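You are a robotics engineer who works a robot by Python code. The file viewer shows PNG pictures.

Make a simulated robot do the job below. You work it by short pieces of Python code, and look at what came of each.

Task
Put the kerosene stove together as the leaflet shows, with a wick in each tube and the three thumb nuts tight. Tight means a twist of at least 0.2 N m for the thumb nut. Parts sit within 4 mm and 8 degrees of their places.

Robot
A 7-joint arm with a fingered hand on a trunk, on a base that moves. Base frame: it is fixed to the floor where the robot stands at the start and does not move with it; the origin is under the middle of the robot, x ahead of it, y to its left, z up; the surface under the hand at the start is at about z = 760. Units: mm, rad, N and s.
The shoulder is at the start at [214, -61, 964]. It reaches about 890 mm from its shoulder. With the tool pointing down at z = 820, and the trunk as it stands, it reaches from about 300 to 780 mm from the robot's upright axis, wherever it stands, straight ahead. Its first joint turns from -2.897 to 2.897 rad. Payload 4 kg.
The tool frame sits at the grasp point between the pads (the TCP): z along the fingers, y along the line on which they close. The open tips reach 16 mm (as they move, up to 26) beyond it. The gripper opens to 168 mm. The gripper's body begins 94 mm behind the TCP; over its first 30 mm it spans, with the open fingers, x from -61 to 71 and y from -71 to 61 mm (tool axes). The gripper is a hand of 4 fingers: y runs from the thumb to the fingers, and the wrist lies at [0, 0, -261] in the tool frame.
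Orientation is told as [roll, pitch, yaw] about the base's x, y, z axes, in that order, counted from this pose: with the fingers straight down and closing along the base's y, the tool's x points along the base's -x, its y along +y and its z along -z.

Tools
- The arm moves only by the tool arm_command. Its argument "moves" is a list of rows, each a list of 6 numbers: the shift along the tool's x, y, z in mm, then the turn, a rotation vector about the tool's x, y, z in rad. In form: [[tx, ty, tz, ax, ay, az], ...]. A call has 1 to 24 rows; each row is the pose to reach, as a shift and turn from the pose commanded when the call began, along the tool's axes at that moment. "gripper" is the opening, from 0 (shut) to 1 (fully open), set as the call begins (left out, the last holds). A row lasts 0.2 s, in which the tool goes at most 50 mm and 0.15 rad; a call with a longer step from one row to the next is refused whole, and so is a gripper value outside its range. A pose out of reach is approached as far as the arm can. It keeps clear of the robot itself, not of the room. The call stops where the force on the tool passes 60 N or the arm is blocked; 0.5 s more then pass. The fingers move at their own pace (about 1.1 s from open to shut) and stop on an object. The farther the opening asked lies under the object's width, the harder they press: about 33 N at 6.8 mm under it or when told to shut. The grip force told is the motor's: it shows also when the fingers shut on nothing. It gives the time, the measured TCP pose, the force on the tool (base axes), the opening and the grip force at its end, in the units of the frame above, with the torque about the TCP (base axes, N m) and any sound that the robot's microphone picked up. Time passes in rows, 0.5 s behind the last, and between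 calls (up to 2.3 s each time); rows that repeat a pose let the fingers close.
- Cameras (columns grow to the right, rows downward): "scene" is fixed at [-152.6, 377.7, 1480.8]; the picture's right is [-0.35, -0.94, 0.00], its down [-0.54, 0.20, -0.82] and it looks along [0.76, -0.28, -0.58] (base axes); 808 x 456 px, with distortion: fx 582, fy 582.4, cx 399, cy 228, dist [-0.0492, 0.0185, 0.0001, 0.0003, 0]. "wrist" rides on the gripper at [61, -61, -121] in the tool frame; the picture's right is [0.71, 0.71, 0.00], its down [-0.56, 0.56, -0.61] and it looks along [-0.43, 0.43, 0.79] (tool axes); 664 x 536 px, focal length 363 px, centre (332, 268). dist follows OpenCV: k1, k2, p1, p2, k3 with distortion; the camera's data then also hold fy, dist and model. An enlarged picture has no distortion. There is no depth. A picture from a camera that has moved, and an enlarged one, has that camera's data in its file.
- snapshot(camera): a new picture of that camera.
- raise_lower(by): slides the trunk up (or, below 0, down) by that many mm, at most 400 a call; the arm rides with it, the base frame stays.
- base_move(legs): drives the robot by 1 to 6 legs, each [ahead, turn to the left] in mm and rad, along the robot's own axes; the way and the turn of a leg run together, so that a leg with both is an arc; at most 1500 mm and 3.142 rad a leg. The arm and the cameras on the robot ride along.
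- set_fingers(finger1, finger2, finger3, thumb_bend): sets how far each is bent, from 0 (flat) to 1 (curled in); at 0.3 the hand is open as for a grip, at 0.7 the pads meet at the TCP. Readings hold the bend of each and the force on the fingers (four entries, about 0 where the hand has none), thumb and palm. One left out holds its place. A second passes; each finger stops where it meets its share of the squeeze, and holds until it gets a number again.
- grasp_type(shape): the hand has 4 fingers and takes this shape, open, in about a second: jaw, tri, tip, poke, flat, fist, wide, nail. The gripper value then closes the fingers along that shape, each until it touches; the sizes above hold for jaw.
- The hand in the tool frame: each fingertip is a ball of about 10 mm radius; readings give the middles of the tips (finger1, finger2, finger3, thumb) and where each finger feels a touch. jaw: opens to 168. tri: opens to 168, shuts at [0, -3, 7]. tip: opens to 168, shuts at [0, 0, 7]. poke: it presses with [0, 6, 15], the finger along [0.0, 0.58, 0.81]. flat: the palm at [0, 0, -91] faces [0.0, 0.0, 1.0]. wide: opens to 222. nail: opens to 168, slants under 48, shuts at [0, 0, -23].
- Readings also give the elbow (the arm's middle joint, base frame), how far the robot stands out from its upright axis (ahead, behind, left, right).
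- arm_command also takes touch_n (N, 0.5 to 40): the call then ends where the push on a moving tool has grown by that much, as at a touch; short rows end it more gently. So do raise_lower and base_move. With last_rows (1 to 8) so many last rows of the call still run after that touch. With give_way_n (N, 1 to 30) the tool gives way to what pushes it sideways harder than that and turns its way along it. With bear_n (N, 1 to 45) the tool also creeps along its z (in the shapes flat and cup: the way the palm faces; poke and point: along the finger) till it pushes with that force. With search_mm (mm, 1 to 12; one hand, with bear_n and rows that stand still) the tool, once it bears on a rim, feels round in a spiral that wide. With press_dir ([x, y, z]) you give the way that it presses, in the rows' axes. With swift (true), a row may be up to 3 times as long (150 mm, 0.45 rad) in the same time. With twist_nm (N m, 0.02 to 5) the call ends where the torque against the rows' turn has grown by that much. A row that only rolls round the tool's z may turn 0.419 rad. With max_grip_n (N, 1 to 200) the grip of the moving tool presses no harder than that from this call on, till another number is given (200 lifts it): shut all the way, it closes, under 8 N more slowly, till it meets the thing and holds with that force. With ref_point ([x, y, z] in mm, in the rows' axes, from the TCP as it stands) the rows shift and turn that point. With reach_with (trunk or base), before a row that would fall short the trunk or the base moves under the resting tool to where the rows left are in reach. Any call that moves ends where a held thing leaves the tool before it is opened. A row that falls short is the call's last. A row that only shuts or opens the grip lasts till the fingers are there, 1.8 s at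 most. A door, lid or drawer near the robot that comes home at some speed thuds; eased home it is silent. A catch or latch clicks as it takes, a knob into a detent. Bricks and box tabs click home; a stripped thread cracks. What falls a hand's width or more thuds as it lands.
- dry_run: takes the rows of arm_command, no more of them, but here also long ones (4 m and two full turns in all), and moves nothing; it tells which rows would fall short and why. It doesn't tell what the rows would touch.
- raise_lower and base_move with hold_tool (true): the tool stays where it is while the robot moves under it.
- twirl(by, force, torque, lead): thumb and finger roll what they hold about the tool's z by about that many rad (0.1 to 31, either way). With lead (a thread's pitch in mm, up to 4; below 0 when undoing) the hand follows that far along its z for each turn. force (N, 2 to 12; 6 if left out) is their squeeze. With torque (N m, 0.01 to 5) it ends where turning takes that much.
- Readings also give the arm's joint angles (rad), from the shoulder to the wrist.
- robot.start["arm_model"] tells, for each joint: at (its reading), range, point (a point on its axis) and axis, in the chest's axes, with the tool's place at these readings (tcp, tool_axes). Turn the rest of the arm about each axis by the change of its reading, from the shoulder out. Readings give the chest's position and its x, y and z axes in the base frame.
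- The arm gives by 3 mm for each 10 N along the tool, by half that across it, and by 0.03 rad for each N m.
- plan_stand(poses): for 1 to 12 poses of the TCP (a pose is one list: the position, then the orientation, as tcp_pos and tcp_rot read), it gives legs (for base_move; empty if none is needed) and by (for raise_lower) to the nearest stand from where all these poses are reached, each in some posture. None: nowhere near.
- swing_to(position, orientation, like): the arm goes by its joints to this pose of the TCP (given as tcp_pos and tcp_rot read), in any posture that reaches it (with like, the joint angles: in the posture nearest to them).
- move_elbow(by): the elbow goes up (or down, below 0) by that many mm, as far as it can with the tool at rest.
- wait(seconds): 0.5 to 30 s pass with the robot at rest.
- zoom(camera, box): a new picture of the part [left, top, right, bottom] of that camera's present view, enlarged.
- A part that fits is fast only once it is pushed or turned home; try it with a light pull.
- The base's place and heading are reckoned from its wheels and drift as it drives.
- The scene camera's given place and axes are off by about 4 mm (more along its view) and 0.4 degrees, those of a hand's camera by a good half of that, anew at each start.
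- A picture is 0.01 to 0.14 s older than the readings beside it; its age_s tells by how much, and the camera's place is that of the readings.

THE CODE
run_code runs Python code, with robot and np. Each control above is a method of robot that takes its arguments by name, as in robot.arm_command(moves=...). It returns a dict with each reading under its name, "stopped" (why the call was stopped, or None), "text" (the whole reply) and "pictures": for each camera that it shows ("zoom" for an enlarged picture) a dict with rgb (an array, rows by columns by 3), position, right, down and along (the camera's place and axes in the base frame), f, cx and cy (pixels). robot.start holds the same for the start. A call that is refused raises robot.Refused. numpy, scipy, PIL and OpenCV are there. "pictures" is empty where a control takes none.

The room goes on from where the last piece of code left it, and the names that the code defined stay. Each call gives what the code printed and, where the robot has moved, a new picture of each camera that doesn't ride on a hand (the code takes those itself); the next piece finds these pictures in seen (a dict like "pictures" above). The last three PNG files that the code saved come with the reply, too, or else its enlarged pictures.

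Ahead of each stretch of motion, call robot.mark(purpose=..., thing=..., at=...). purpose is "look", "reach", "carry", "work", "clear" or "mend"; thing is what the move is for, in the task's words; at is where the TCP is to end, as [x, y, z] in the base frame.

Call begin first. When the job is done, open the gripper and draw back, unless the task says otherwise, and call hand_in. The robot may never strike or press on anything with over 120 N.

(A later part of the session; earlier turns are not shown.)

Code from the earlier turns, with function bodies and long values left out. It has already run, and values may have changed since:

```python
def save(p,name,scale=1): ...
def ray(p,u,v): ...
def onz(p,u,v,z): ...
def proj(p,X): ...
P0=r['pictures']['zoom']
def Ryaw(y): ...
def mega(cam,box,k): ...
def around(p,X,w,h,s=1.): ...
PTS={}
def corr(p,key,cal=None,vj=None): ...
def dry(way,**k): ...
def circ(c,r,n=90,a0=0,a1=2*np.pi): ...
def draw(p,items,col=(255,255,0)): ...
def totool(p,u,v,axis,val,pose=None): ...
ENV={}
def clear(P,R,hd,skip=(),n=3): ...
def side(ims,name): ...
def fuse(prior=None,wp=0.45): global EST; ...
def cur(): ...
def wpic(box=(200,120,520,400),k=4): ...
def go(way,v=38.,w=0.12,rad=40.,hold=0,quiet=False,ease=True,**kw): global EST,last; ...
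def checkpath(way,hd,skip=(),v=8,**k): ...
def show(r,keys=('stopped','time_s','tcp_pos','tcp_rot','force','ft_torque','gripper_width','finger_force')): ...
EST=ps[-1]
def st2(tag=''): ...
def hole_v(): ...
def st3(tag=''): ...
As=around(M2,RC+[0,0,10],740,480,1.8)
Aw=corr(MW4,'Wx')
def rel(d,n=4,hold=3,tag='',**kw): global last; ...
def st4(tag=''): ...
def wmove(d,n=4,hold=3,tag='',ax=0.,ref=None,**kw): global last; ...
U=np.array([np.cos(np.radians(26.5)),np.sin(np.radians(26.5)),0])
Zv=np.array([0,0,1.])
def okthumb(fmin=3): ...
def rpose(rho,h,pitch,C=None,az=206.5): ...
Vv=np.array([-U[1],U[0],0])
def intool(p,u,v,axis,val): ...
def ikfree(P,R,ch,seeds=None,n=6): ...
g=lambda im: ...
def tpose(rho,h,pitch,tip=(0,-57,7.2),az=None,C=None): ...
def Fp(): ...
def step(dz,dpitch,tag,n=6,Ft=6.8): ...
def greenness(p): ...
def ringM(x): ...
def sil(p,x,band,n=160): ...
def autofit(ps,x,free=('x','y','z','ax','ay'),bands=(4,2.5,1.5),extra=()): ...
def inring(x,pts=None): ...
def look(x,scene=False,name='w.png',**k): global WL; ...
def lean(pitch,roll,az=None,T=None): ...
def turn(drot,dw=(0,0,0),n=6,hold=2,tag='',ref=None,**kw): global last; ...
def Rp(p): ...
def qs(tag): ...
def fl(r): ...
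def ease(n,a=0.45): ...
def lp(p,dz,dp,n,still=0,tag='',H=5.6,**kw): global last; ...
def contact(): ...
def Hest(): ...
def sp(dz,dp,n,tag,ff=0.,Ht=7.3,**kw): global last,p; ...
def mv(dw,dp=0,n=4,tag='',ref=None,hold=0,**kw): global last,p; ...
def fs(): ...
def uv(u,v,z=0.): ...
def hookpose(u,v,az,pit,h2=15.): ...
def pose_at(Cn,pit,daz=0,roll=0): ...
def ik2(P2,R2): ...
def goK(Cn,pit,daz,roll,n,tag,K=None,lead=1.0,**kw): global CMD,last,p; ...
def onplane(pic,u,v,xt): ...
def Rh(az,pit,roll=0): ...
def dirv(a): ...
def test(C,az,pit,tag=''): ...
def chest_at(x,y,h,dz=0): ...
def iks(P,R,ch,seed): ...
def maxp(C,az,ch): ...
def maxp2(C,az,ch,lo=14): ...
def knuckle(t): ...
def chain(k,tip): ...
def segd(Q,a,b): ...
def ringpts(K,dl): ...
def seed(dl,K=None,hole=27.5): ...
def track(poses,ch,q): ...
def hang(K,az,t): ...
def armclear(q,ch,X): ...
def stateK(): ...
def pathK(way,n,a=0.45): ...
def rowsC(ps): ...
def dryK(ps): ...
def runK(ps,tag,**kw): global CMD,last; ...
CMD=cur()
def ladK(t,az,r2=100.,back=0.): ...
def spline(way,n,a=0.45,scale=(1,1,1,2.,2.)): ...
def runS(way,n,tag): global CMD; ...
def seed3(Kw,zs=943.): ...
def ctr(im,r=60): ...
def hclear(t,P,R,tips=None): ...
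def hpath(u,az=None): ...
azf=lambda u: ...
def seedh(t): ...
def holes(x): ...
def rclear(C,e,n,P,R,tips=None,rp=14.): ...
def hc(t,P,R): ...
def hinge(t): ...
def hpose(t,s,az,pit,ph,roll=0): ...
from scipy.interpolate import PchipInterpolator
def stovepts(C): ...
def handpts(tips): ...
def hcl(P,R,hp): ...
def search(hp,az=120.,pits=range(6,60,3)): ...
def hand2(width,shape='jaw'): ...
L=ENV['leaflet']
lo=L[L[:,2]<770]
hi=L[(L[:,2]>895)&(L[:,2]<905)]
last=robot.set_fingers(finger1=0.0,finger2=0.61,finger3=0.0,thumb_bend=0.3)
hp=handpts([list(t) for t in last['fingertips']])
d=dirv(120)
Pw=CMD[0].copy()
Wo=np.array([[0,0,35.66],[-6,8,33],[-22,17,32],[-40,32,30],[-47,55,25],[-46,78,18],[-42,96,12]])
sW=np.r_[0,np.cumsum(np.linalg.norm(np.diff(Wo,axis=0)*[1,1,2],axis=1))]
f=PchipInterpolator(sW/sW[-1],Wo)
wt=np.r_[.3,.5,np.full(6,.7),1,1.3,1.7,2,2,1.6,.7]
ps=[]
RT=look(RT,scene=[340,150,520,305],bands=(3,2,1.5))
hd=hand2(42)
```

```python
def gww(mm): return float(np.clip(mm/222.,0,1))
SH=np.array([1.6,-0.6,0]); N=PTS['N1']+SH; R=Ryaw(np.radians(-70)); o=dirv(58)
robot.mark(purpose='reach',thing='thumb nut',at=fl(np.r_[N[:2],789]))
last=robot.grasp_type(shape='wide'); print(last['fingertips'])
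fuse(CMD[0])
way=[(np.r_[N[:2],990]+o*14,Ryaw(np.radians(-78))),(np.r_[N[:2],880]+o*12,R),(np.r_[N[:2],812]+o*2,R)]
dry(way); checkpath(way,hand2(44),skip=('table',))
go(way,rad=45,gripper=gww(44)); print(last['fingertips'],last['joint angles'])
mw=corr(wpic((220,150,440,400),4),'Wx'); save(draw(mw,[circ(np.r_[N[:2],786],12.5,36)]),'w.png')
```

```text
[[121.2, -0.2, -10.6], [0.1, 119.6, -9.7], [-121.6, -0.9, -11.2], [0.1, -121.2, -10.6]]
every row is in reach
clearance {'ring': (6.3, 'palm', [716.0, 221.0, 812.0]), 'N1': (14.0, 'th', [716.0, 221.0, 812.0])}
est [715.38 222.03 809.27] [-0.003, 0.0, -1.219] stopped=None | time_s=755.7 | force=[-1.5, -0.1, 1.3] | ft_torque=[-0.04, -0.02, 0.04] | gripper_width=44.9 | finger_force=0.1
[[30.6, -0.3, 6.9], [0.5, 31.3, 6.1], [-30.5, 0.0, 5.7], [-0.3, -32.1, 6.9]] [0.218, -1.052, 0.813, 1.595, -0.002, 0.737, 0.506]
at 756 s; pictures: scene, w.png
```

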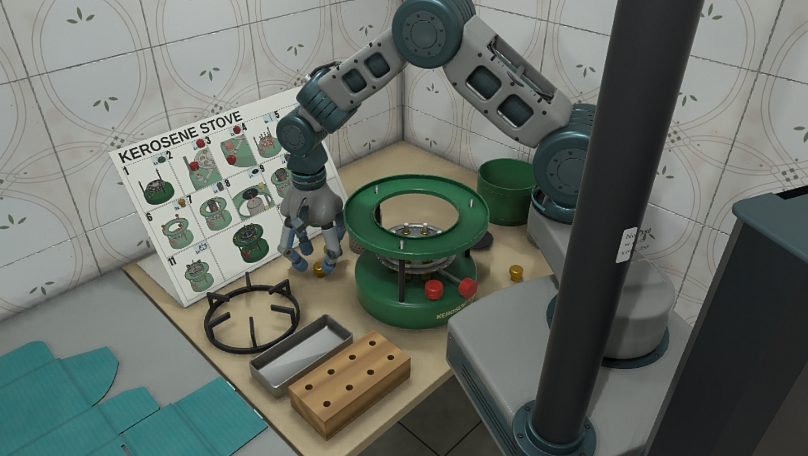

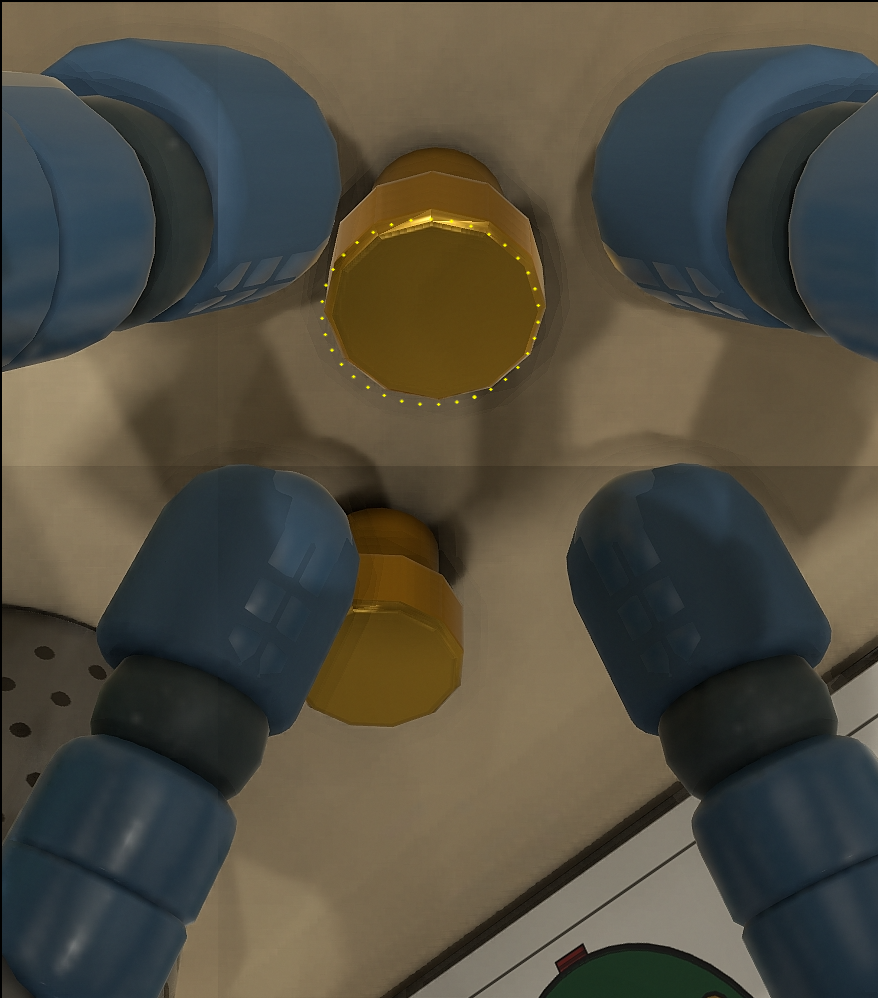

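```python
print(last['tcp_pos'],last['chest position'],last['trunk travel left (down, up)'])
def atr(p,u,v,c,r):
    o,d=ray(p,u,v); a=d[:2]@d[:2]; b=2*d[:2]@(o-c)[:2]; cc=(o-c)[:2]@(o-c)[:2]-r*r; t=(-b-np.sqrt(b*b-4*a*cc))/(2*a); return (o+d*t)[2]
for zt in (784,785,786,787):
    a,b=onz(mw,432,225,zt),onz(mw,440,398,zt); c=(a+b)/2; L_,R_=onz(mw,326,305,zt-1),onz(mw,546,305,zt-1); r=np.linalg.norm(L_-R_)/2
    l2,r2=onz(mw,377,190,768),onz(mw,501,190,768)
    print(zt,c.round(2),'top r',np.linalg.norm(a-b).round(1)/2,'r',r.round(2),'head bottom',atr(mw,432,172,c,r).round(1),'foot for r=8.5,9,9.5',[atr(mw,438,148,c,q).round(1) for q in (8.5,9,9.5)])
ms=corr(mega('scene',[300,250,340,285],6),'S'); c=(onz(mw,432,225,786)+onz(mw,440,398,786))/2
A=around(ms,c-[0,0,10],260,260,3.5); save(draw(A,[circ(c,11.5,24),circ(c-[0,0,11],12.6,24),circ(np.r_[c[:2],760.7],9,24)]),'z.png')
```

```text
[716.0, 222.6, 808.8] [210.1, -75.8, 1105.6] [-590.0, 0.0]
784 [716.11 219.65 784.  ] top r 11.8 r 12.89 head bottom 773.0 foot for r=8.5,9,9.5 [np.float64(757.3), np.float64(758.4), np.float64(759.5)]
785 [715.56 219.92 785.  ] top r 11.75 r 12.8 head bottom 774.1 foot for r=8.5,9,9.5 [np.float64(758.7), np.float64(759.7), np.float64(760.8)]
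786 [715.  220.2 786. ] top r 11.65 r 12.71 head bottom 775.2 foot for r=8.5,9,9.5 [np.float64(760.0), np.float64(761.0), np.float64(762.1)]
787 [714.45 220.47 787.  ] top r 11.55 r 12.62 head bottom 776.3 foot for r=8.5,9,9.5 [np.float64(761.3), np.float64(762.3), np.float64(763.4)]
at 756 s; pictures: z.png
```

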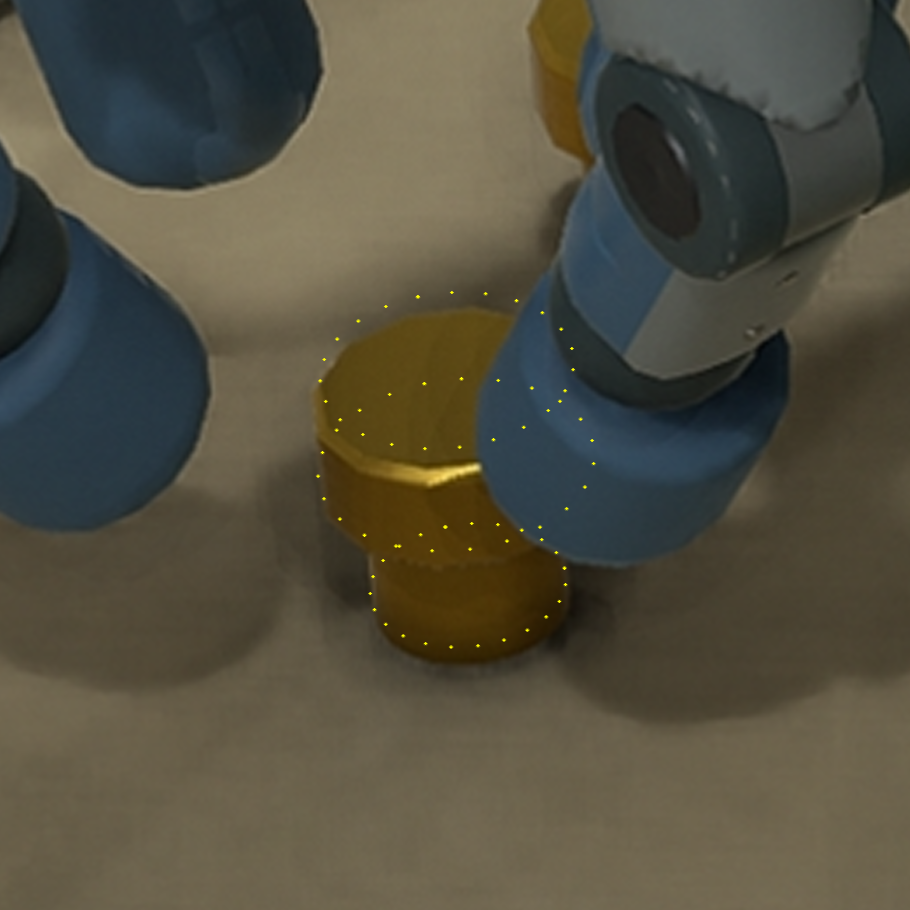

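```python
N=np.array([715.3,220.0,785.5])
go([(np.r_[N[:2],787.0],R)],v=8,touch_n=4)
if not last['stopped']:
    last=robot.arm_command(moves=[[0,0,0,0,0,0]],gripper=0.,max_grip_n=18); fuse(EST[0]); print(last['text'])
mw=corr(wpic((250,190,420,360),4),'Wx'); save(mw,'w.png')
```

```text
est [715.16 219.54 788.13] [-0.003, 0.001, -1.22] stopped=None | time_s=757.0 | force=[-0.9, 0.7, 1.0] | ft_torque=[0.04, -0.03, 0.0] | gripper_width=44.9 | finger_force=0.1
time_s: 758.6
tcp_pos: [715.3, 218.8, 789.3]
tcp_rot: [-0.004, -0.001, -1.22]
force: [0.3, 0.2, -0.2]
mean force: [0.0, -0.07, 0.24]
ft_torque: [0.0, 0.04, -0.01]
gripper_width: 21.6
finger_force: 18.0
shape: wide
bend: [0.66, 0.65, 0.65, 0.65]
finger forces: [12.4, 13.9, 12.6, 0.1, 15.3, 0.0]
fingertips: [[19.2, 0.5, 6.6], [-0.4, 21.0, 6.1], [-19.4, 0.7, 6.0], [-0.2, -17.6, 7.0]]
touch: [[12.6, 0.1, 6.1], [0.0, 14.3, 6.0], [-13.0, -0.2, 5.5], [-0.6, -11.2, 6.4]]
joint angles: [0.218, -1.049, 0.859, 1.599, -0.002, 0.686, 0.503]
elbow: [579.1, 58.6, 1250.2]
joints allow a turn about the tool's z of: [2.443, -3.491]
trunk travel left (down, up): [-590.0, 0.0]
robot x, y, heading: [212.9, -77.5, 0.024]
stands out: [583.0, 256.0, 352.0, 267.0]
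chest position: [210.2, -75.8, 1105.5]
chest axes: [[0.9997, 0.0243, -0.0001], [-0.0243, 0.9997, -0.0002], [0.0001, 0.0002, 1.0]]
stops so far: 3, the hardest at 104 N
at 759 s; pictures: scene, w.png
```

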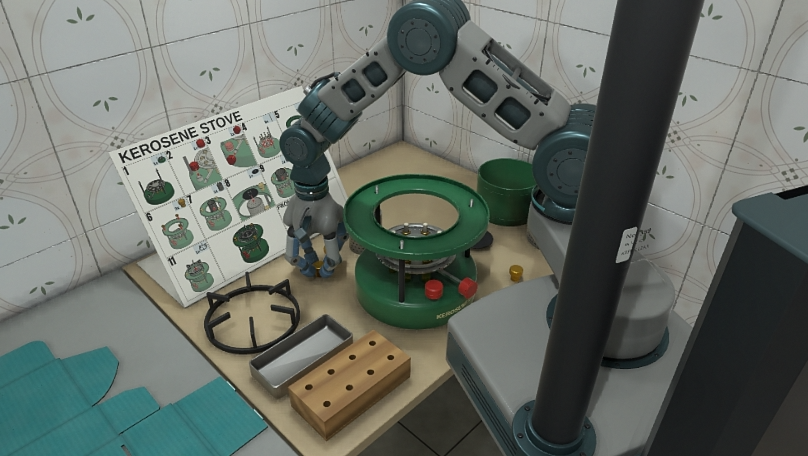

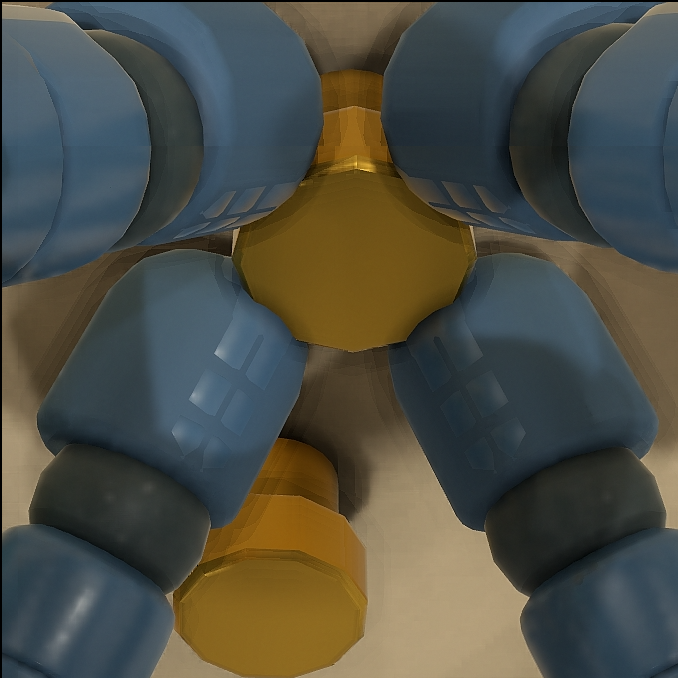

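```python
ENV.pop('N1',None)
S0=np.array([707.0,103.0,942.5]); Rn=Ryaw(np.radians(27)); off=np.array([-0.2,1.55,0])
P,R=cur(); o=dirv(58)
tgt=S0-Rn@off+[0,0,34]
way=[(P+o*9+[0,0,35],R),(P+o*10+[0,0,165],R),(np.r_[P[:2],995]-o*10,Ryaw(np.radians(-55))),(np.r_[tgt[:2],995],Ryaw(np.radians(22))),(tgt,Rn)]
dry(way); checkpath(way,hand2(22)+[('nut',[0,0,18],13)],skip=('table',),rad=30)
robot.mark(purpose='carry',thing='thumb nut',at=fl(tgt))
go(way,rad=30,w=0.14); print(last['touch'],last['finger forces'],last['tcp_pos'])
def scpic(X,w=50,h=50):
    u,v=proj(corr(P0,'S'),X); u=(u-P0['cx'])*582/P0['f']+399; v=(v-P0['cy'])*582/P0['f']+228
    return corr(mega('scene',[u-w/2,v-h/2,u+w/2,v+h/2],6),'S')
def two(X,items=(),name='a.png',ww=420,sw=200):
    global Aw,As
    mw=corr(wpic((270,150,395,300),6),'Wx'); ms=scpic(X)
    Aw=around(mw,X,ww,ww*1.4,600/ww); As=around(ms,X,sw,sw*1.4,600/sw)
    print(side([draw(Aw,items),draw(As,items)],name)[1])
two(S0+[0,0,5],[circ(S0,2,12)])
```

```text
every row is in reach
clearance {'ring': (6.6, 'palm', [716.0, 221.0, 796.0]), 'post0': (2.4, 'nut', [708.0, 102.0, 976.0])}
est [705.3  100.7  975.57] [0.0, -0.003, 0.47] stopped=None | time_s=762.6 | force=[0.2, 0.3, -0.3] | ft_torque=[-0.02, -0.01, 0.01] | gripper_width=21.6 | finger_force=18.5
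[[12.1, 0.2, 6.0], [-0.2, 14.0, 5.9], [-13.1, 0.5, 6.3], [-0.1, -11.7, 5.9]] [14.7, 16.6, 15.2, 0.1, 17.1, 0.0] [704.9, 100.9, 974.7]
600
at 763 s; pictures: scene, a.png
```

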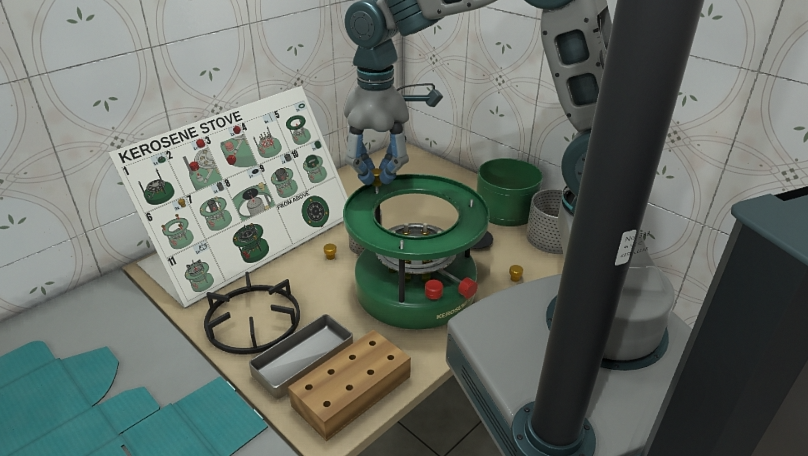

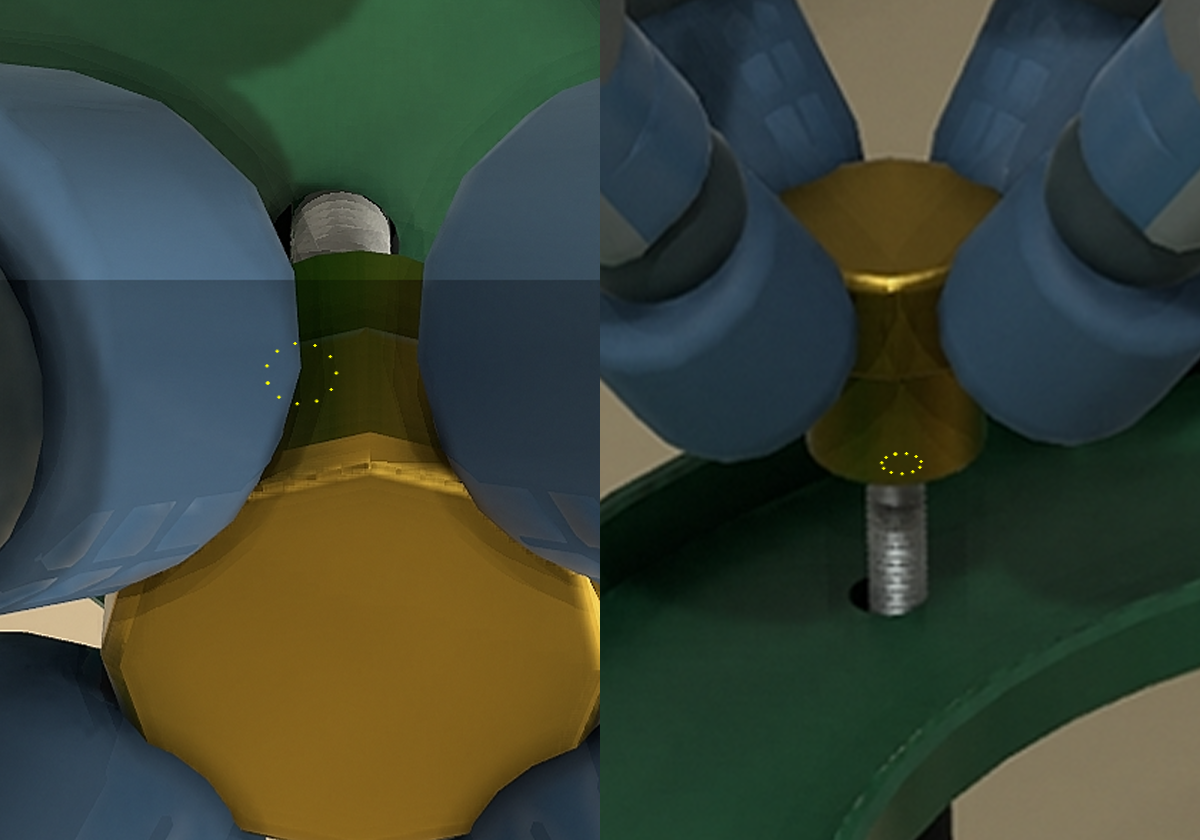

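```python
P,R=cur()
def lat(u,v,z): q=totool(Aw,u,v,2,z); return np.array([(q[0]+q[1])/2**.5,(q[1]-q[0])/2**.5]).round(2)
print('stud sides',lat(290,240,44),lat(390,240,44),'stud foot near edge',[ (z,lat(340,193,z)) for z in (46,47,48,49,50)])
print('nut top near vertex',lat(370,478,3),'left vertex',lat(103,655,4),'head bottom vertex',lat(366,328,14),'shank bottom',lat(358,251,28))
mw=corr(wpic((270,215,395,320),6),'Wx'); B=around(mw,P+R@np.array([0,1,3.]),460,400,2); save(B,'w.png')
```

```text
stud sides [-1.53  0.06] [4.37 0.04] stud foot near edge [(46, array([ 1.42, -1.98])), (47, array([ 1.43, -1.46])), (48, array([ 1.43, -0.94])), (49, array([ 1.44, -0.41])), (50, array([1.45, 0.11]))]
nut top near vertex [ 2.55 -9.69] left vertex [-10.39   1.3 ] head bottom vertex [  2.47 -11.34] shank bottom [ 2.24 -7.95]
at 763 s; pictures: w.png
```

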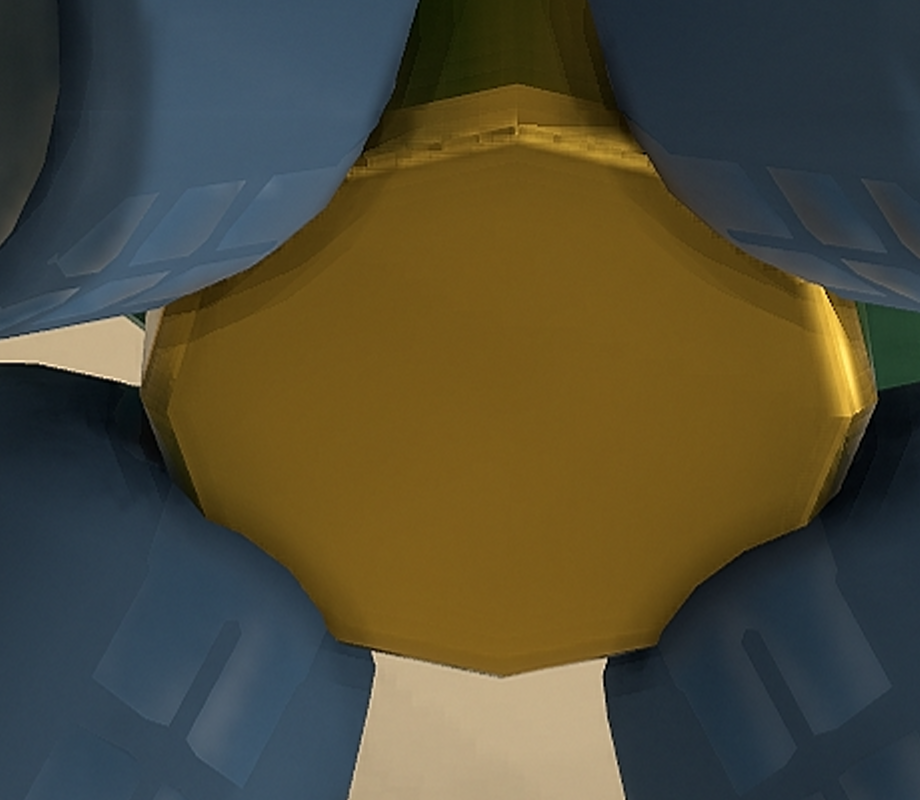

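```python
z0=last['tcp_pos'][2]
rows=[[-0.57,-0.57,z,0,0,0] for z in (1.5,3,4.2,5.4,6.4,7.4,8.4,9.4,10.4,11.4)]
last=robot.arm_command(moves=rows,touch_n=2.5); fuse(None); print(last['text']); print('down',z0-last['tcp_pos'][2])
two(S0+[0,0,5])
```

```text
time_s: 764.9
tcp_pos: [707.0, 100.2, 964.8]
tcp_rot: [0.0, -0.006, 0.466]
force: [0.2, -0.6, -0.2]
ft_torque: [0.03, -0.01, 0.0]
gripper_width: 21.6
finger_force: 18.6
shape: wide
bend: [0.66, 0.65, 0.65, 0.65]
finger forces: [14.9, 16.7, 15.7, 0.0, 16.8, 0.0]
fingertips: [[19.1, -0.5, 4.9], [-0.4, 21.0, 6.1], [-19.4, 0.7, 6.0], [0.4, -17.5, 6.2]]
touch: [[12.1, 0.5, 5.8], [0.5, 14.3, 5.9], [-13.7, -0.3, 5.7], [-0.3, -11.7, 5.8]]
joint angles: [0.497, -1.19, 0.318, 1.787, 0.003, 1.031, -1.323]
elbow: [503.2, -73.7, 1342.3]
joints allow a turn about the tool's z of: [4.363, -1.571]
trunk travel left (down, up): [-590.0, 0.0]
robot x, y, heading: [212.9, -77.5, 0.024]
stands out: [569.0, 256.0, 267.0, 267.0]
chest position: [210.7, -75.6, 1103.2]
chest axes: [[0.9997, 0.0243, 0.0], [-0.0243, 0.9997, -0.0001], [0.0, 0.0001, 1.0]]
stops so far: 3, the hardest at 104 N
down 9.900000000000091
600
at 765 s; pictures: scene, a.png
```

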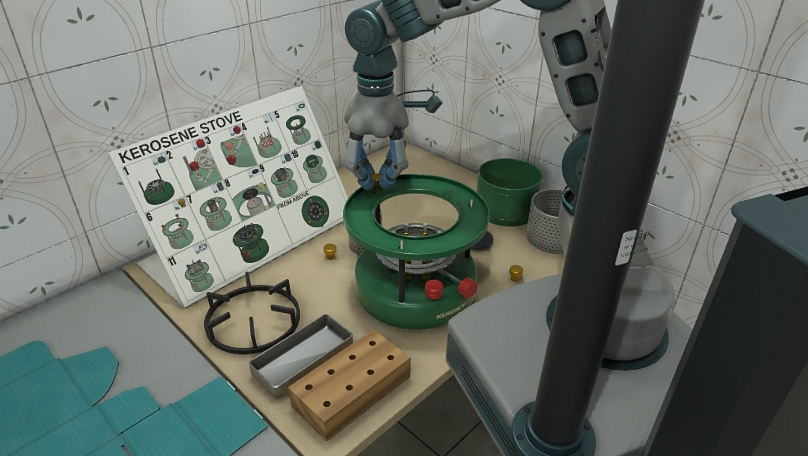

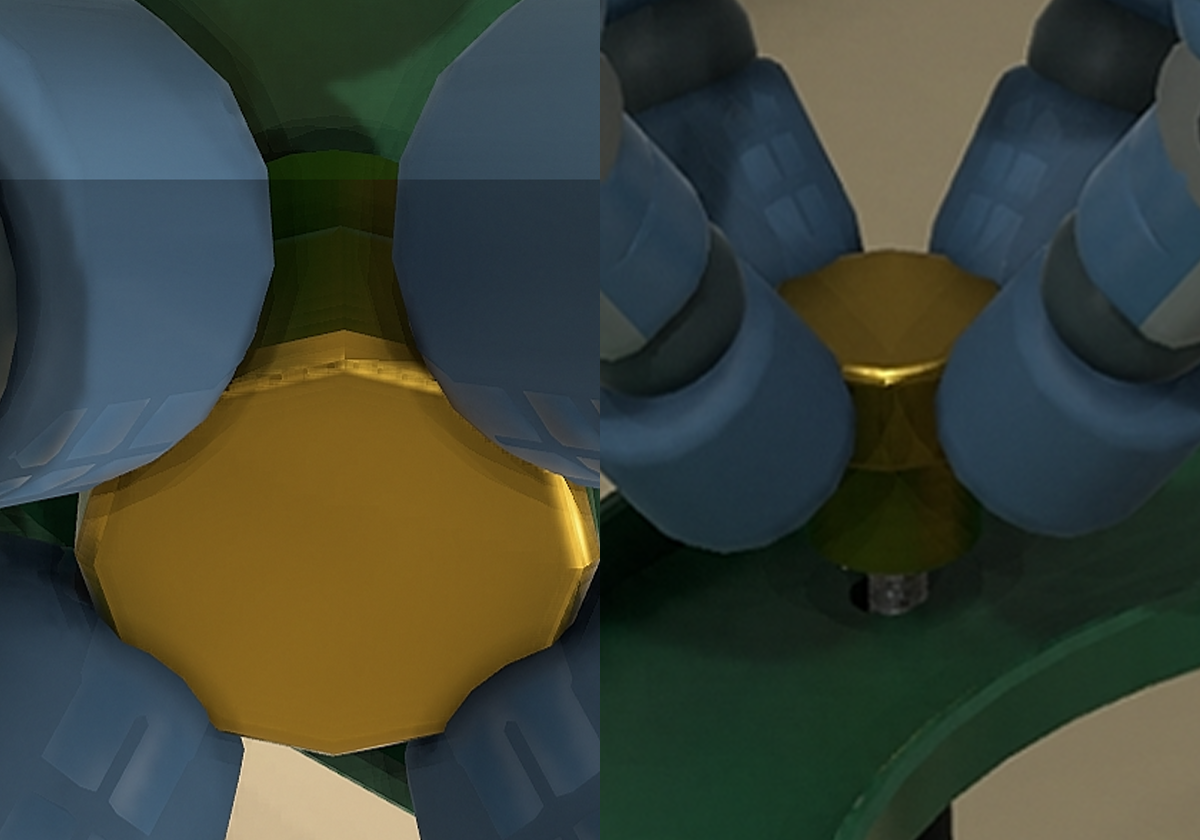

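```python
z0=last['tcp_pos'][2]
rows=[[0,0,z,0,0,0] for z in np.arange(1,12.1,1.0)]
last=robot.arm_command(moves=rows,touch_n=2.5); fuse(None); show(last); print('down',z0-last['tcp_pos'][2],last['touch'],EST[0])
two(S0+[0,0,0])
```

```text
stopped=stopped in row 5: the force on the tool changed by as much a | time_s=766.5 | tcp_pos=[706.3, 101.0, 962.3] | tcp_rot=[0.0, -0.004, 0.468] | force=[0.3, -0.4, -2.4] | ft_torque=[0.0, 0.05, -0.01] | gripper_width=21.7 | finger_force=18.8
down 2.5 [[11.8, 0.1, 5.3], [-0.4, 13.9, 5.3], [-13.5, -0.4, 5.6], [0.4, -11.5, 5.8]] [706.2  100.69 961.7 ]
600
at 766 s; pictures: scene, a.png
```

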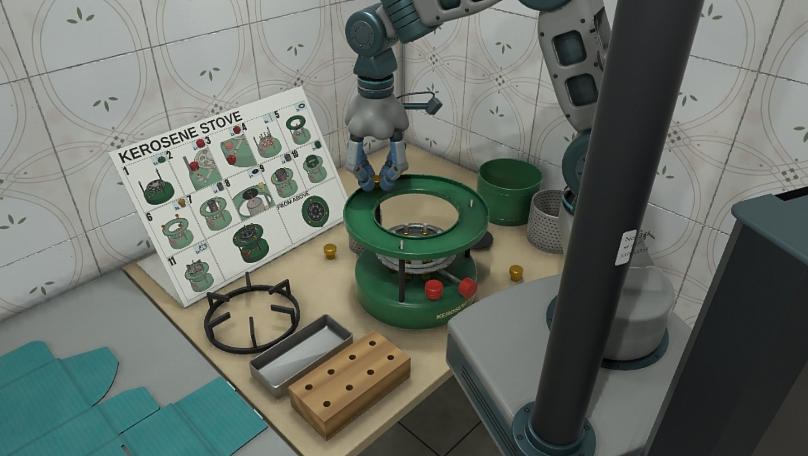

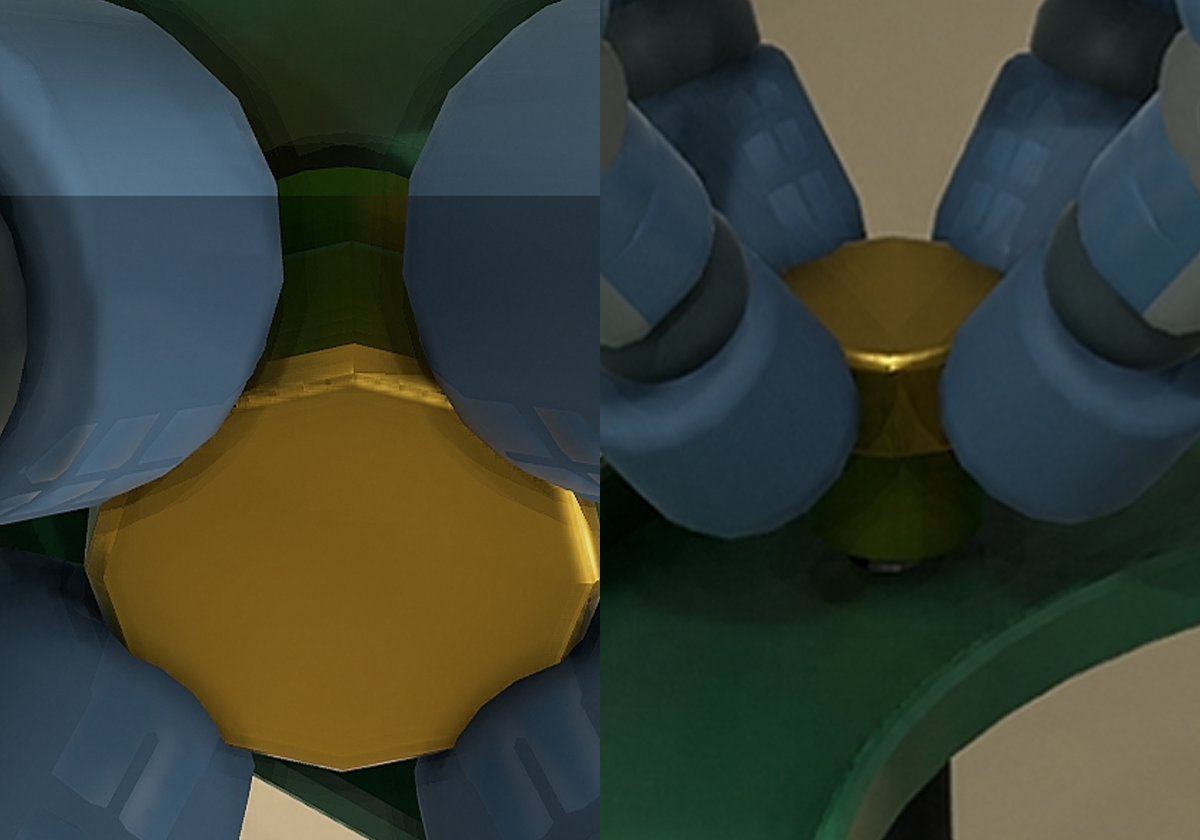

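```python
def nutz(S,name='t.png'):
    """height of the nut's top from the scene camera: front edge of the head's glint"""
    ms=scpic(S); A=around(ms,np.r_[S[:2],945],200,260,3.5); return A
A1=nutz(S0)
robot.mark(purpose='work',thing='thumb nut',at=fl(EST[0]-[0,0,6]))
last=robot.twirl(by=12.6,lead=1.0,torque=0.3,force=8); fuse(None); print(last['text'])
A2=nutz(S0); side([A1,A2],'t.png')
```

```text
time_s: 806.4
tcp_pos: [706.0, 100.7, 960.5]
tcp_rot: [0.005, -0.001, -2.718]
force: [0.3, 0.3, 0.0]
mean force: [-0.29, -0.46, -0.84]
ft_torque: [0.0, 0.01, 0.03]
gripper_width: 30.6
finger_force: 0.0
shape: wide
bend: [0.63, 0.63, 0.63, 0.63]
finger forces: [0.0, 0.1, 0.0, 0.0, 0.0, 0.0]
fingertips: [[24.7, -0.2, 7.4], [0.3, 23.7, 6.9], [-24.1, -0.3, 6.7], [-0.1, -24.1, 6.3]]
joint angles: [-0.168, -0.302, 0.082, 2.121, 0.009, 0.939, 1.635]
elbow: [482.4, -18.1, 1363.5]
trunk travel left (down, up): [-587.0, 3.0]
robot x, y, heading: [212.9, -77.5, 0.024]
stands out: [572.0, 256.0, 274.0, 267.0]
chest position: [210.7, -75.5, 1103.2]
chest axes: [[0.9997, 0.0244, 0.0], [-0.0244, 0.9997, -0.0001], [0.0, 0.0001, 1.0]]
stops so far: 3, the hardest at 104 N
fingers rolled: 12.601
strokes: 5
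at 806 s; pictures: scene, t.png
```

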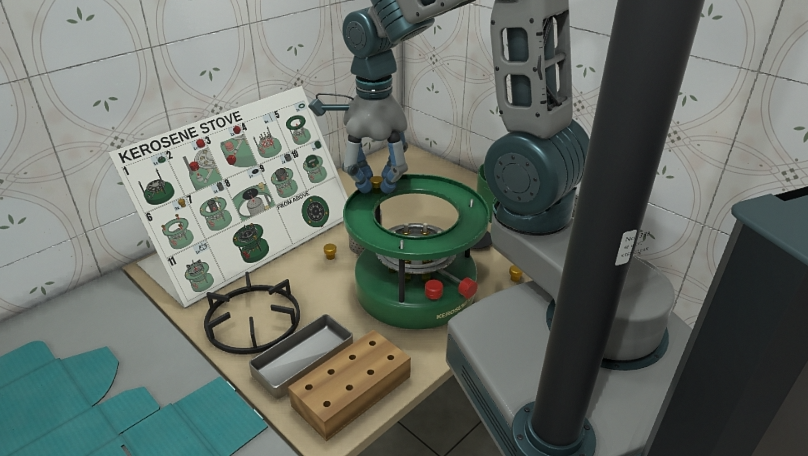

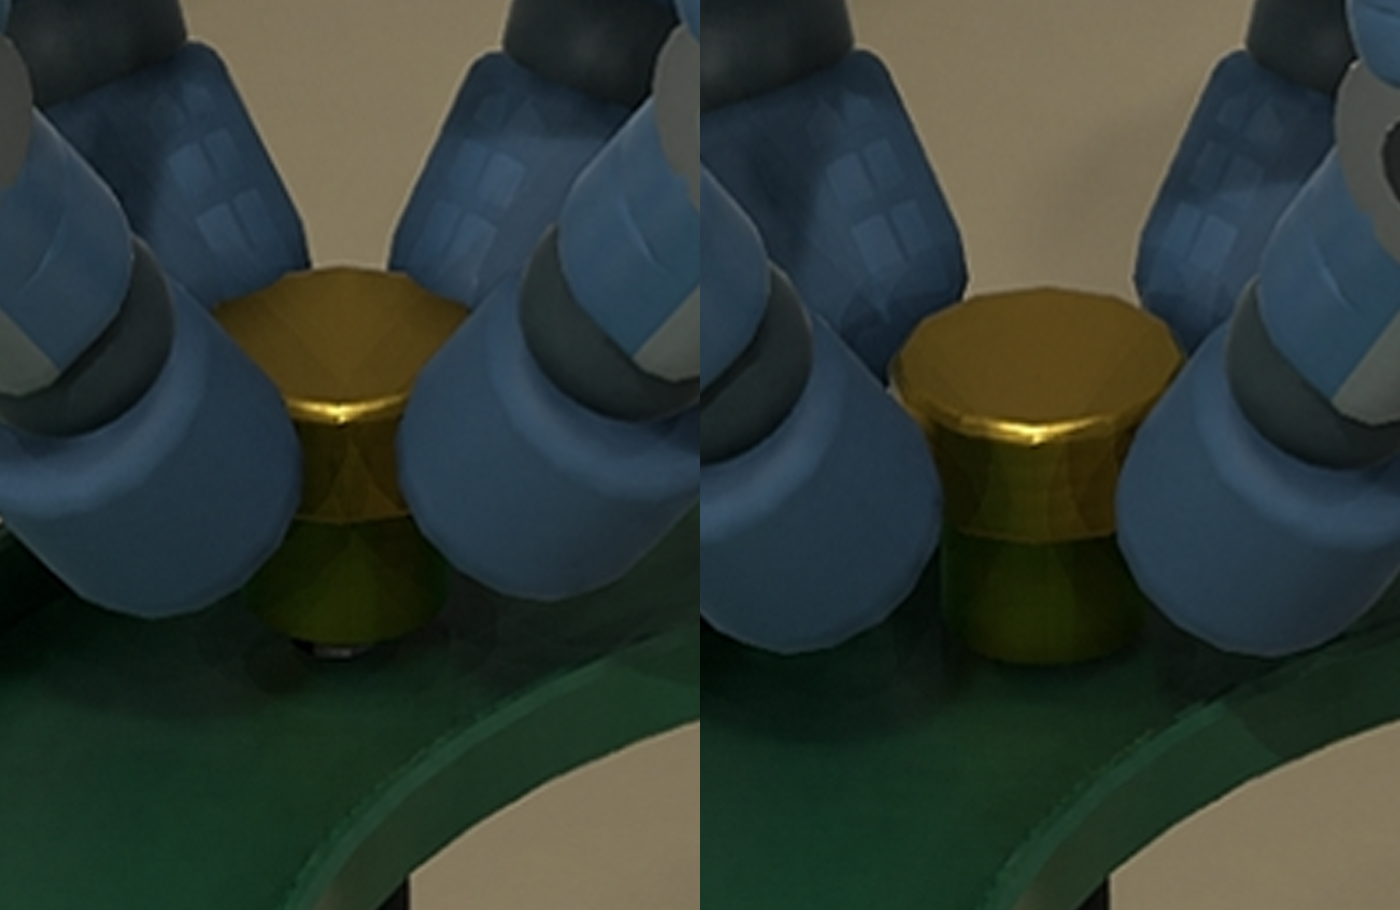

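```python
last=robot.grasp_type(shape='tip'); print(last['fingertips'])
last=robot.twirl(by=12.6,lead=1.0,torque=0.3,force=8); fuse(None); print(last['text'])
A3=nutz(S0); side([A2,A3],'t.png')
```

```text
[[115.6, -0.4, -4.5], [-0.1, 91.9, 7.1], [-118.2, 0.6, -7.8], [-0.6, -92.8, 7.2]]
time_s: 860.8
tcp_pos: [706.5, 101.4, 956.8]
tcp_rot: [0.004, -0.01, -2.76]
force: [0.0, 0.8, -0.1]
mean force: [-0.32, 0.02, -0.4]
ft_torque: [0.0, 0.0, -0.01]
gripper_width: 30.1
finger_force: 0.0
shape: tip
bend: [0.05, 0.62, 0.05, 0.63]
finger forces: [0.0, 0.0, 0.0, 0.0, 0.0, 0.1]
fingertips: [[122.9, -0.1, -11.5], [0.5, 25.3, 7.3], [-122.5, 0.1, -12.3], [0.0, -25.3, 6.9]]
joint angles: [-0.361, -0.002, 0.082, 2.135, 0.005, 0.935, 1.571]
elbow: [475.7, 9.9, 1363.2]
trunk travel left (down, up): [-587.0, 3.0]
robot x, y, heading: [212.9, -77.5, 0.024]
stands out: [632.0, 256.0, 272.0, 267.0]
chest position: [210.7, -75.5, 1103.2]
chest axes: [[0.9997, 0.0243, 0.0], [-0.0243, 0.9997, -0.0001], [0.0, 0.0001, 1.0]]
stops so far: 3, the hardest at 104 N
fingers rolled: 12.601
strokes: 5
at 861 s; pictures: scene, t.png
```

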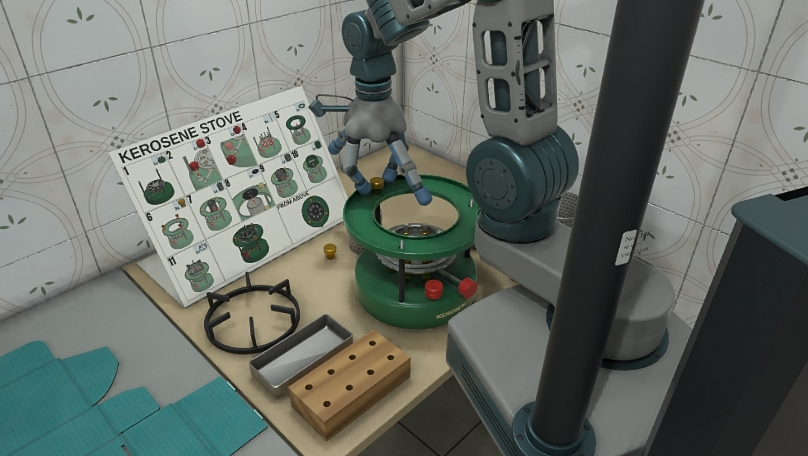

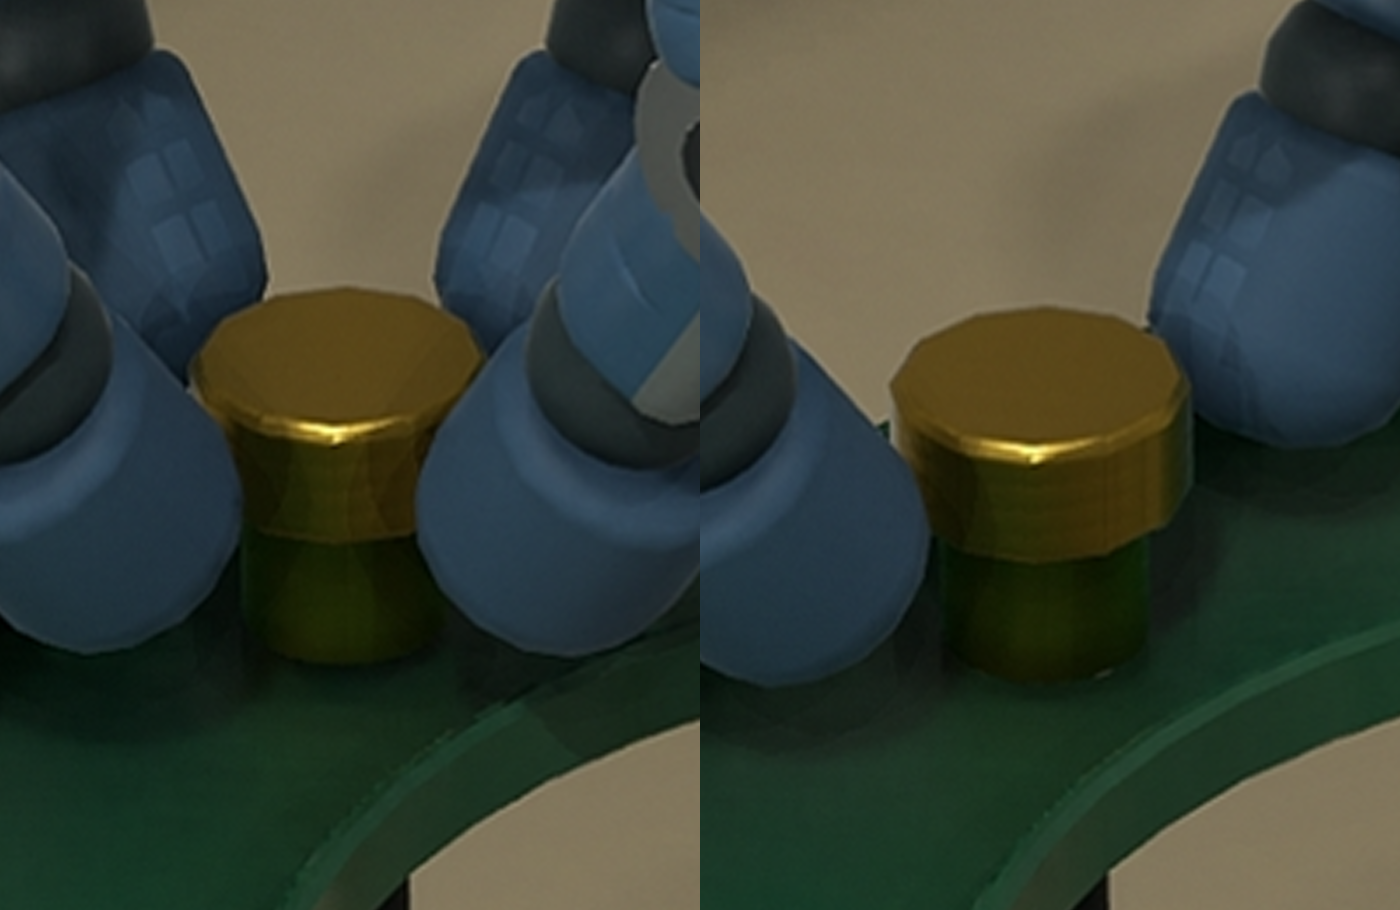

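```python
def roll(a,step=0.41,dz=0.,**kw):
    global last
    n=int(np.ceil(abs(a)/step+(0.9 if abs(a)>3*step else 0))); s=ease(n,0.55) if n>3 else np.arange(1,n+1)/n
    last=robot.arm_command(moves=[[0,0,float(dz*u),0,0,float(a*u)] for u in s],**kw)
    print('roll',round(a,2),'t',last['time_s'],str(last['stopped'])[:70],'yaw',last['tcp_rot'][2],'z',last['tcp_pos'][2],'F',last['force'],'T',last['ft_torque'],'w',last['gripper_width'],'ff',last['finger forces'],'q',last['joint angles'][0],last['joint angles'][6],[l for l in last['text'].split('\n') if l.startswith(('heard','out of','the '))])
def shut(n):
    global last
    last=robot.arm_command(moves=[[0]*6],gripper=0.,max_grip_n=n); print('shut',last['time_s'],last['gripper_width'],last['finger forces'],last.get('touch'),last['force'])
roll(-4.0); shut(8); roll(5.0,twist_nm=0.08)
A4=nutz(S0); side([A3,A4],'t.png')
```

```text
roll -4.0 t 863.5 None yaw 1.245 z 958.3 F [-1.0, 0.4, 0.1] T [0.02, 0.01, 0.0] w 30.2 ff [0.1, 0.0, 0.1, 0.0, 0.0, 0.0] q 0.161 -2.185 []
shut 864.9 21.6 [0.0, 7.5, 0.1, 0.1, 7.9, 0.1] [None, [0.0, 12.3, 7.2], None, [0.1, -12.7, 6.5]] [0.4, 0.1, 0.6]
roll 5.0 t 868.2 None yaw 2.52 z 956.5 F [-0.9, 3.3, -0.1] T [0.06, 0.02, 0.05] w 21.8 ff [0.1, 7.4, 0.1, 0.0, 8.8, 0.0] q -0.531 2.487 []
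at 868 s; pictures: scene, t.png
```

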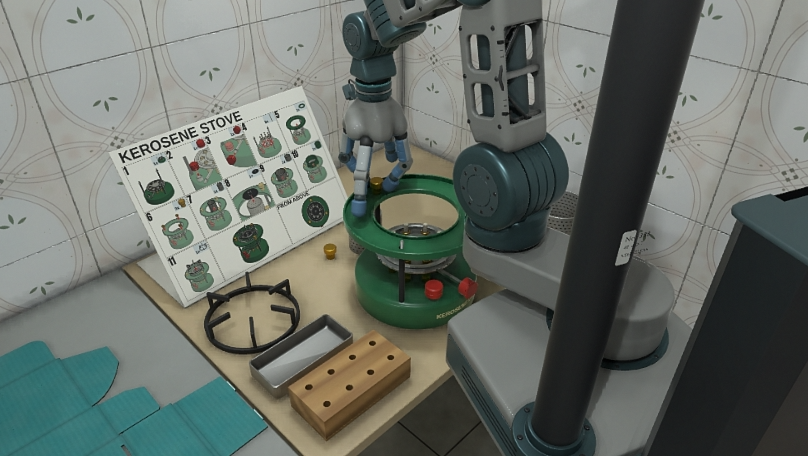

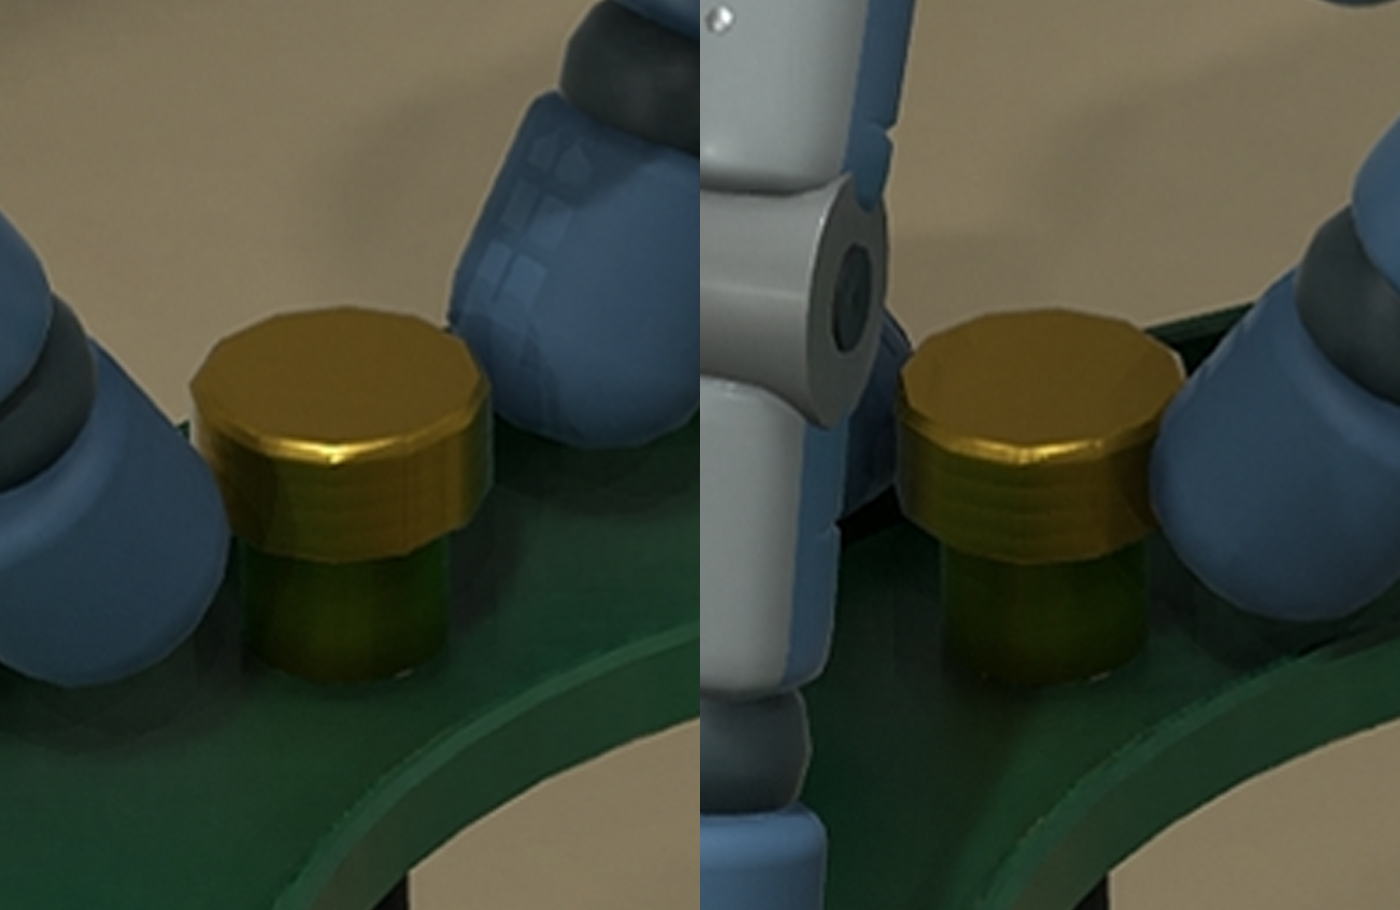

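```python
last=robot.grasp_type(shape='wide')
roll(-2.51,gripper=gww(33)); shut(20); print(last['ft_torque'])
roll(2.0,step=0.1,twist_nm=0.27)
A5=nutz(S0); side([A4,A5],'t.png')
```

```text
roll -2.51 t 871.3 None yaw -1.247 z 956.1 F [-0.2, 0.6, -0.3] T [-0.03, 0.0, -0.01] w 72.5 ff [0.0, 0.1, 0.0, 0.1, 0.0, 0.1] q -0.173 0.161 []
shut 872.8 17.9 [12.3, 11.5, 10.1, 0.0, 12.2, 0.0] [[14.3, 2.2, 6.5], [1.8, 16.6, 5.8], [-11.5, 0.8, 5.9], [0.3, -9.1, 5.6]] [-2.3, 0.0, 1.0]
[0.02, -0.02, 0.0]
roll 2.0 t 876.2 stopped in row 7: the torque grew by the amount asked; the commanded p yaw -1.834 z 955.1 F [-1.5, 0.0, 0.2] T [0.0, -0.03, 0.11] w 18.2 ff [20.1, 19.7, 17.5, 0.0, 18.8, 0.1] q -0.258 0.709 []
at 876 s; pictures: scene, t.png
```

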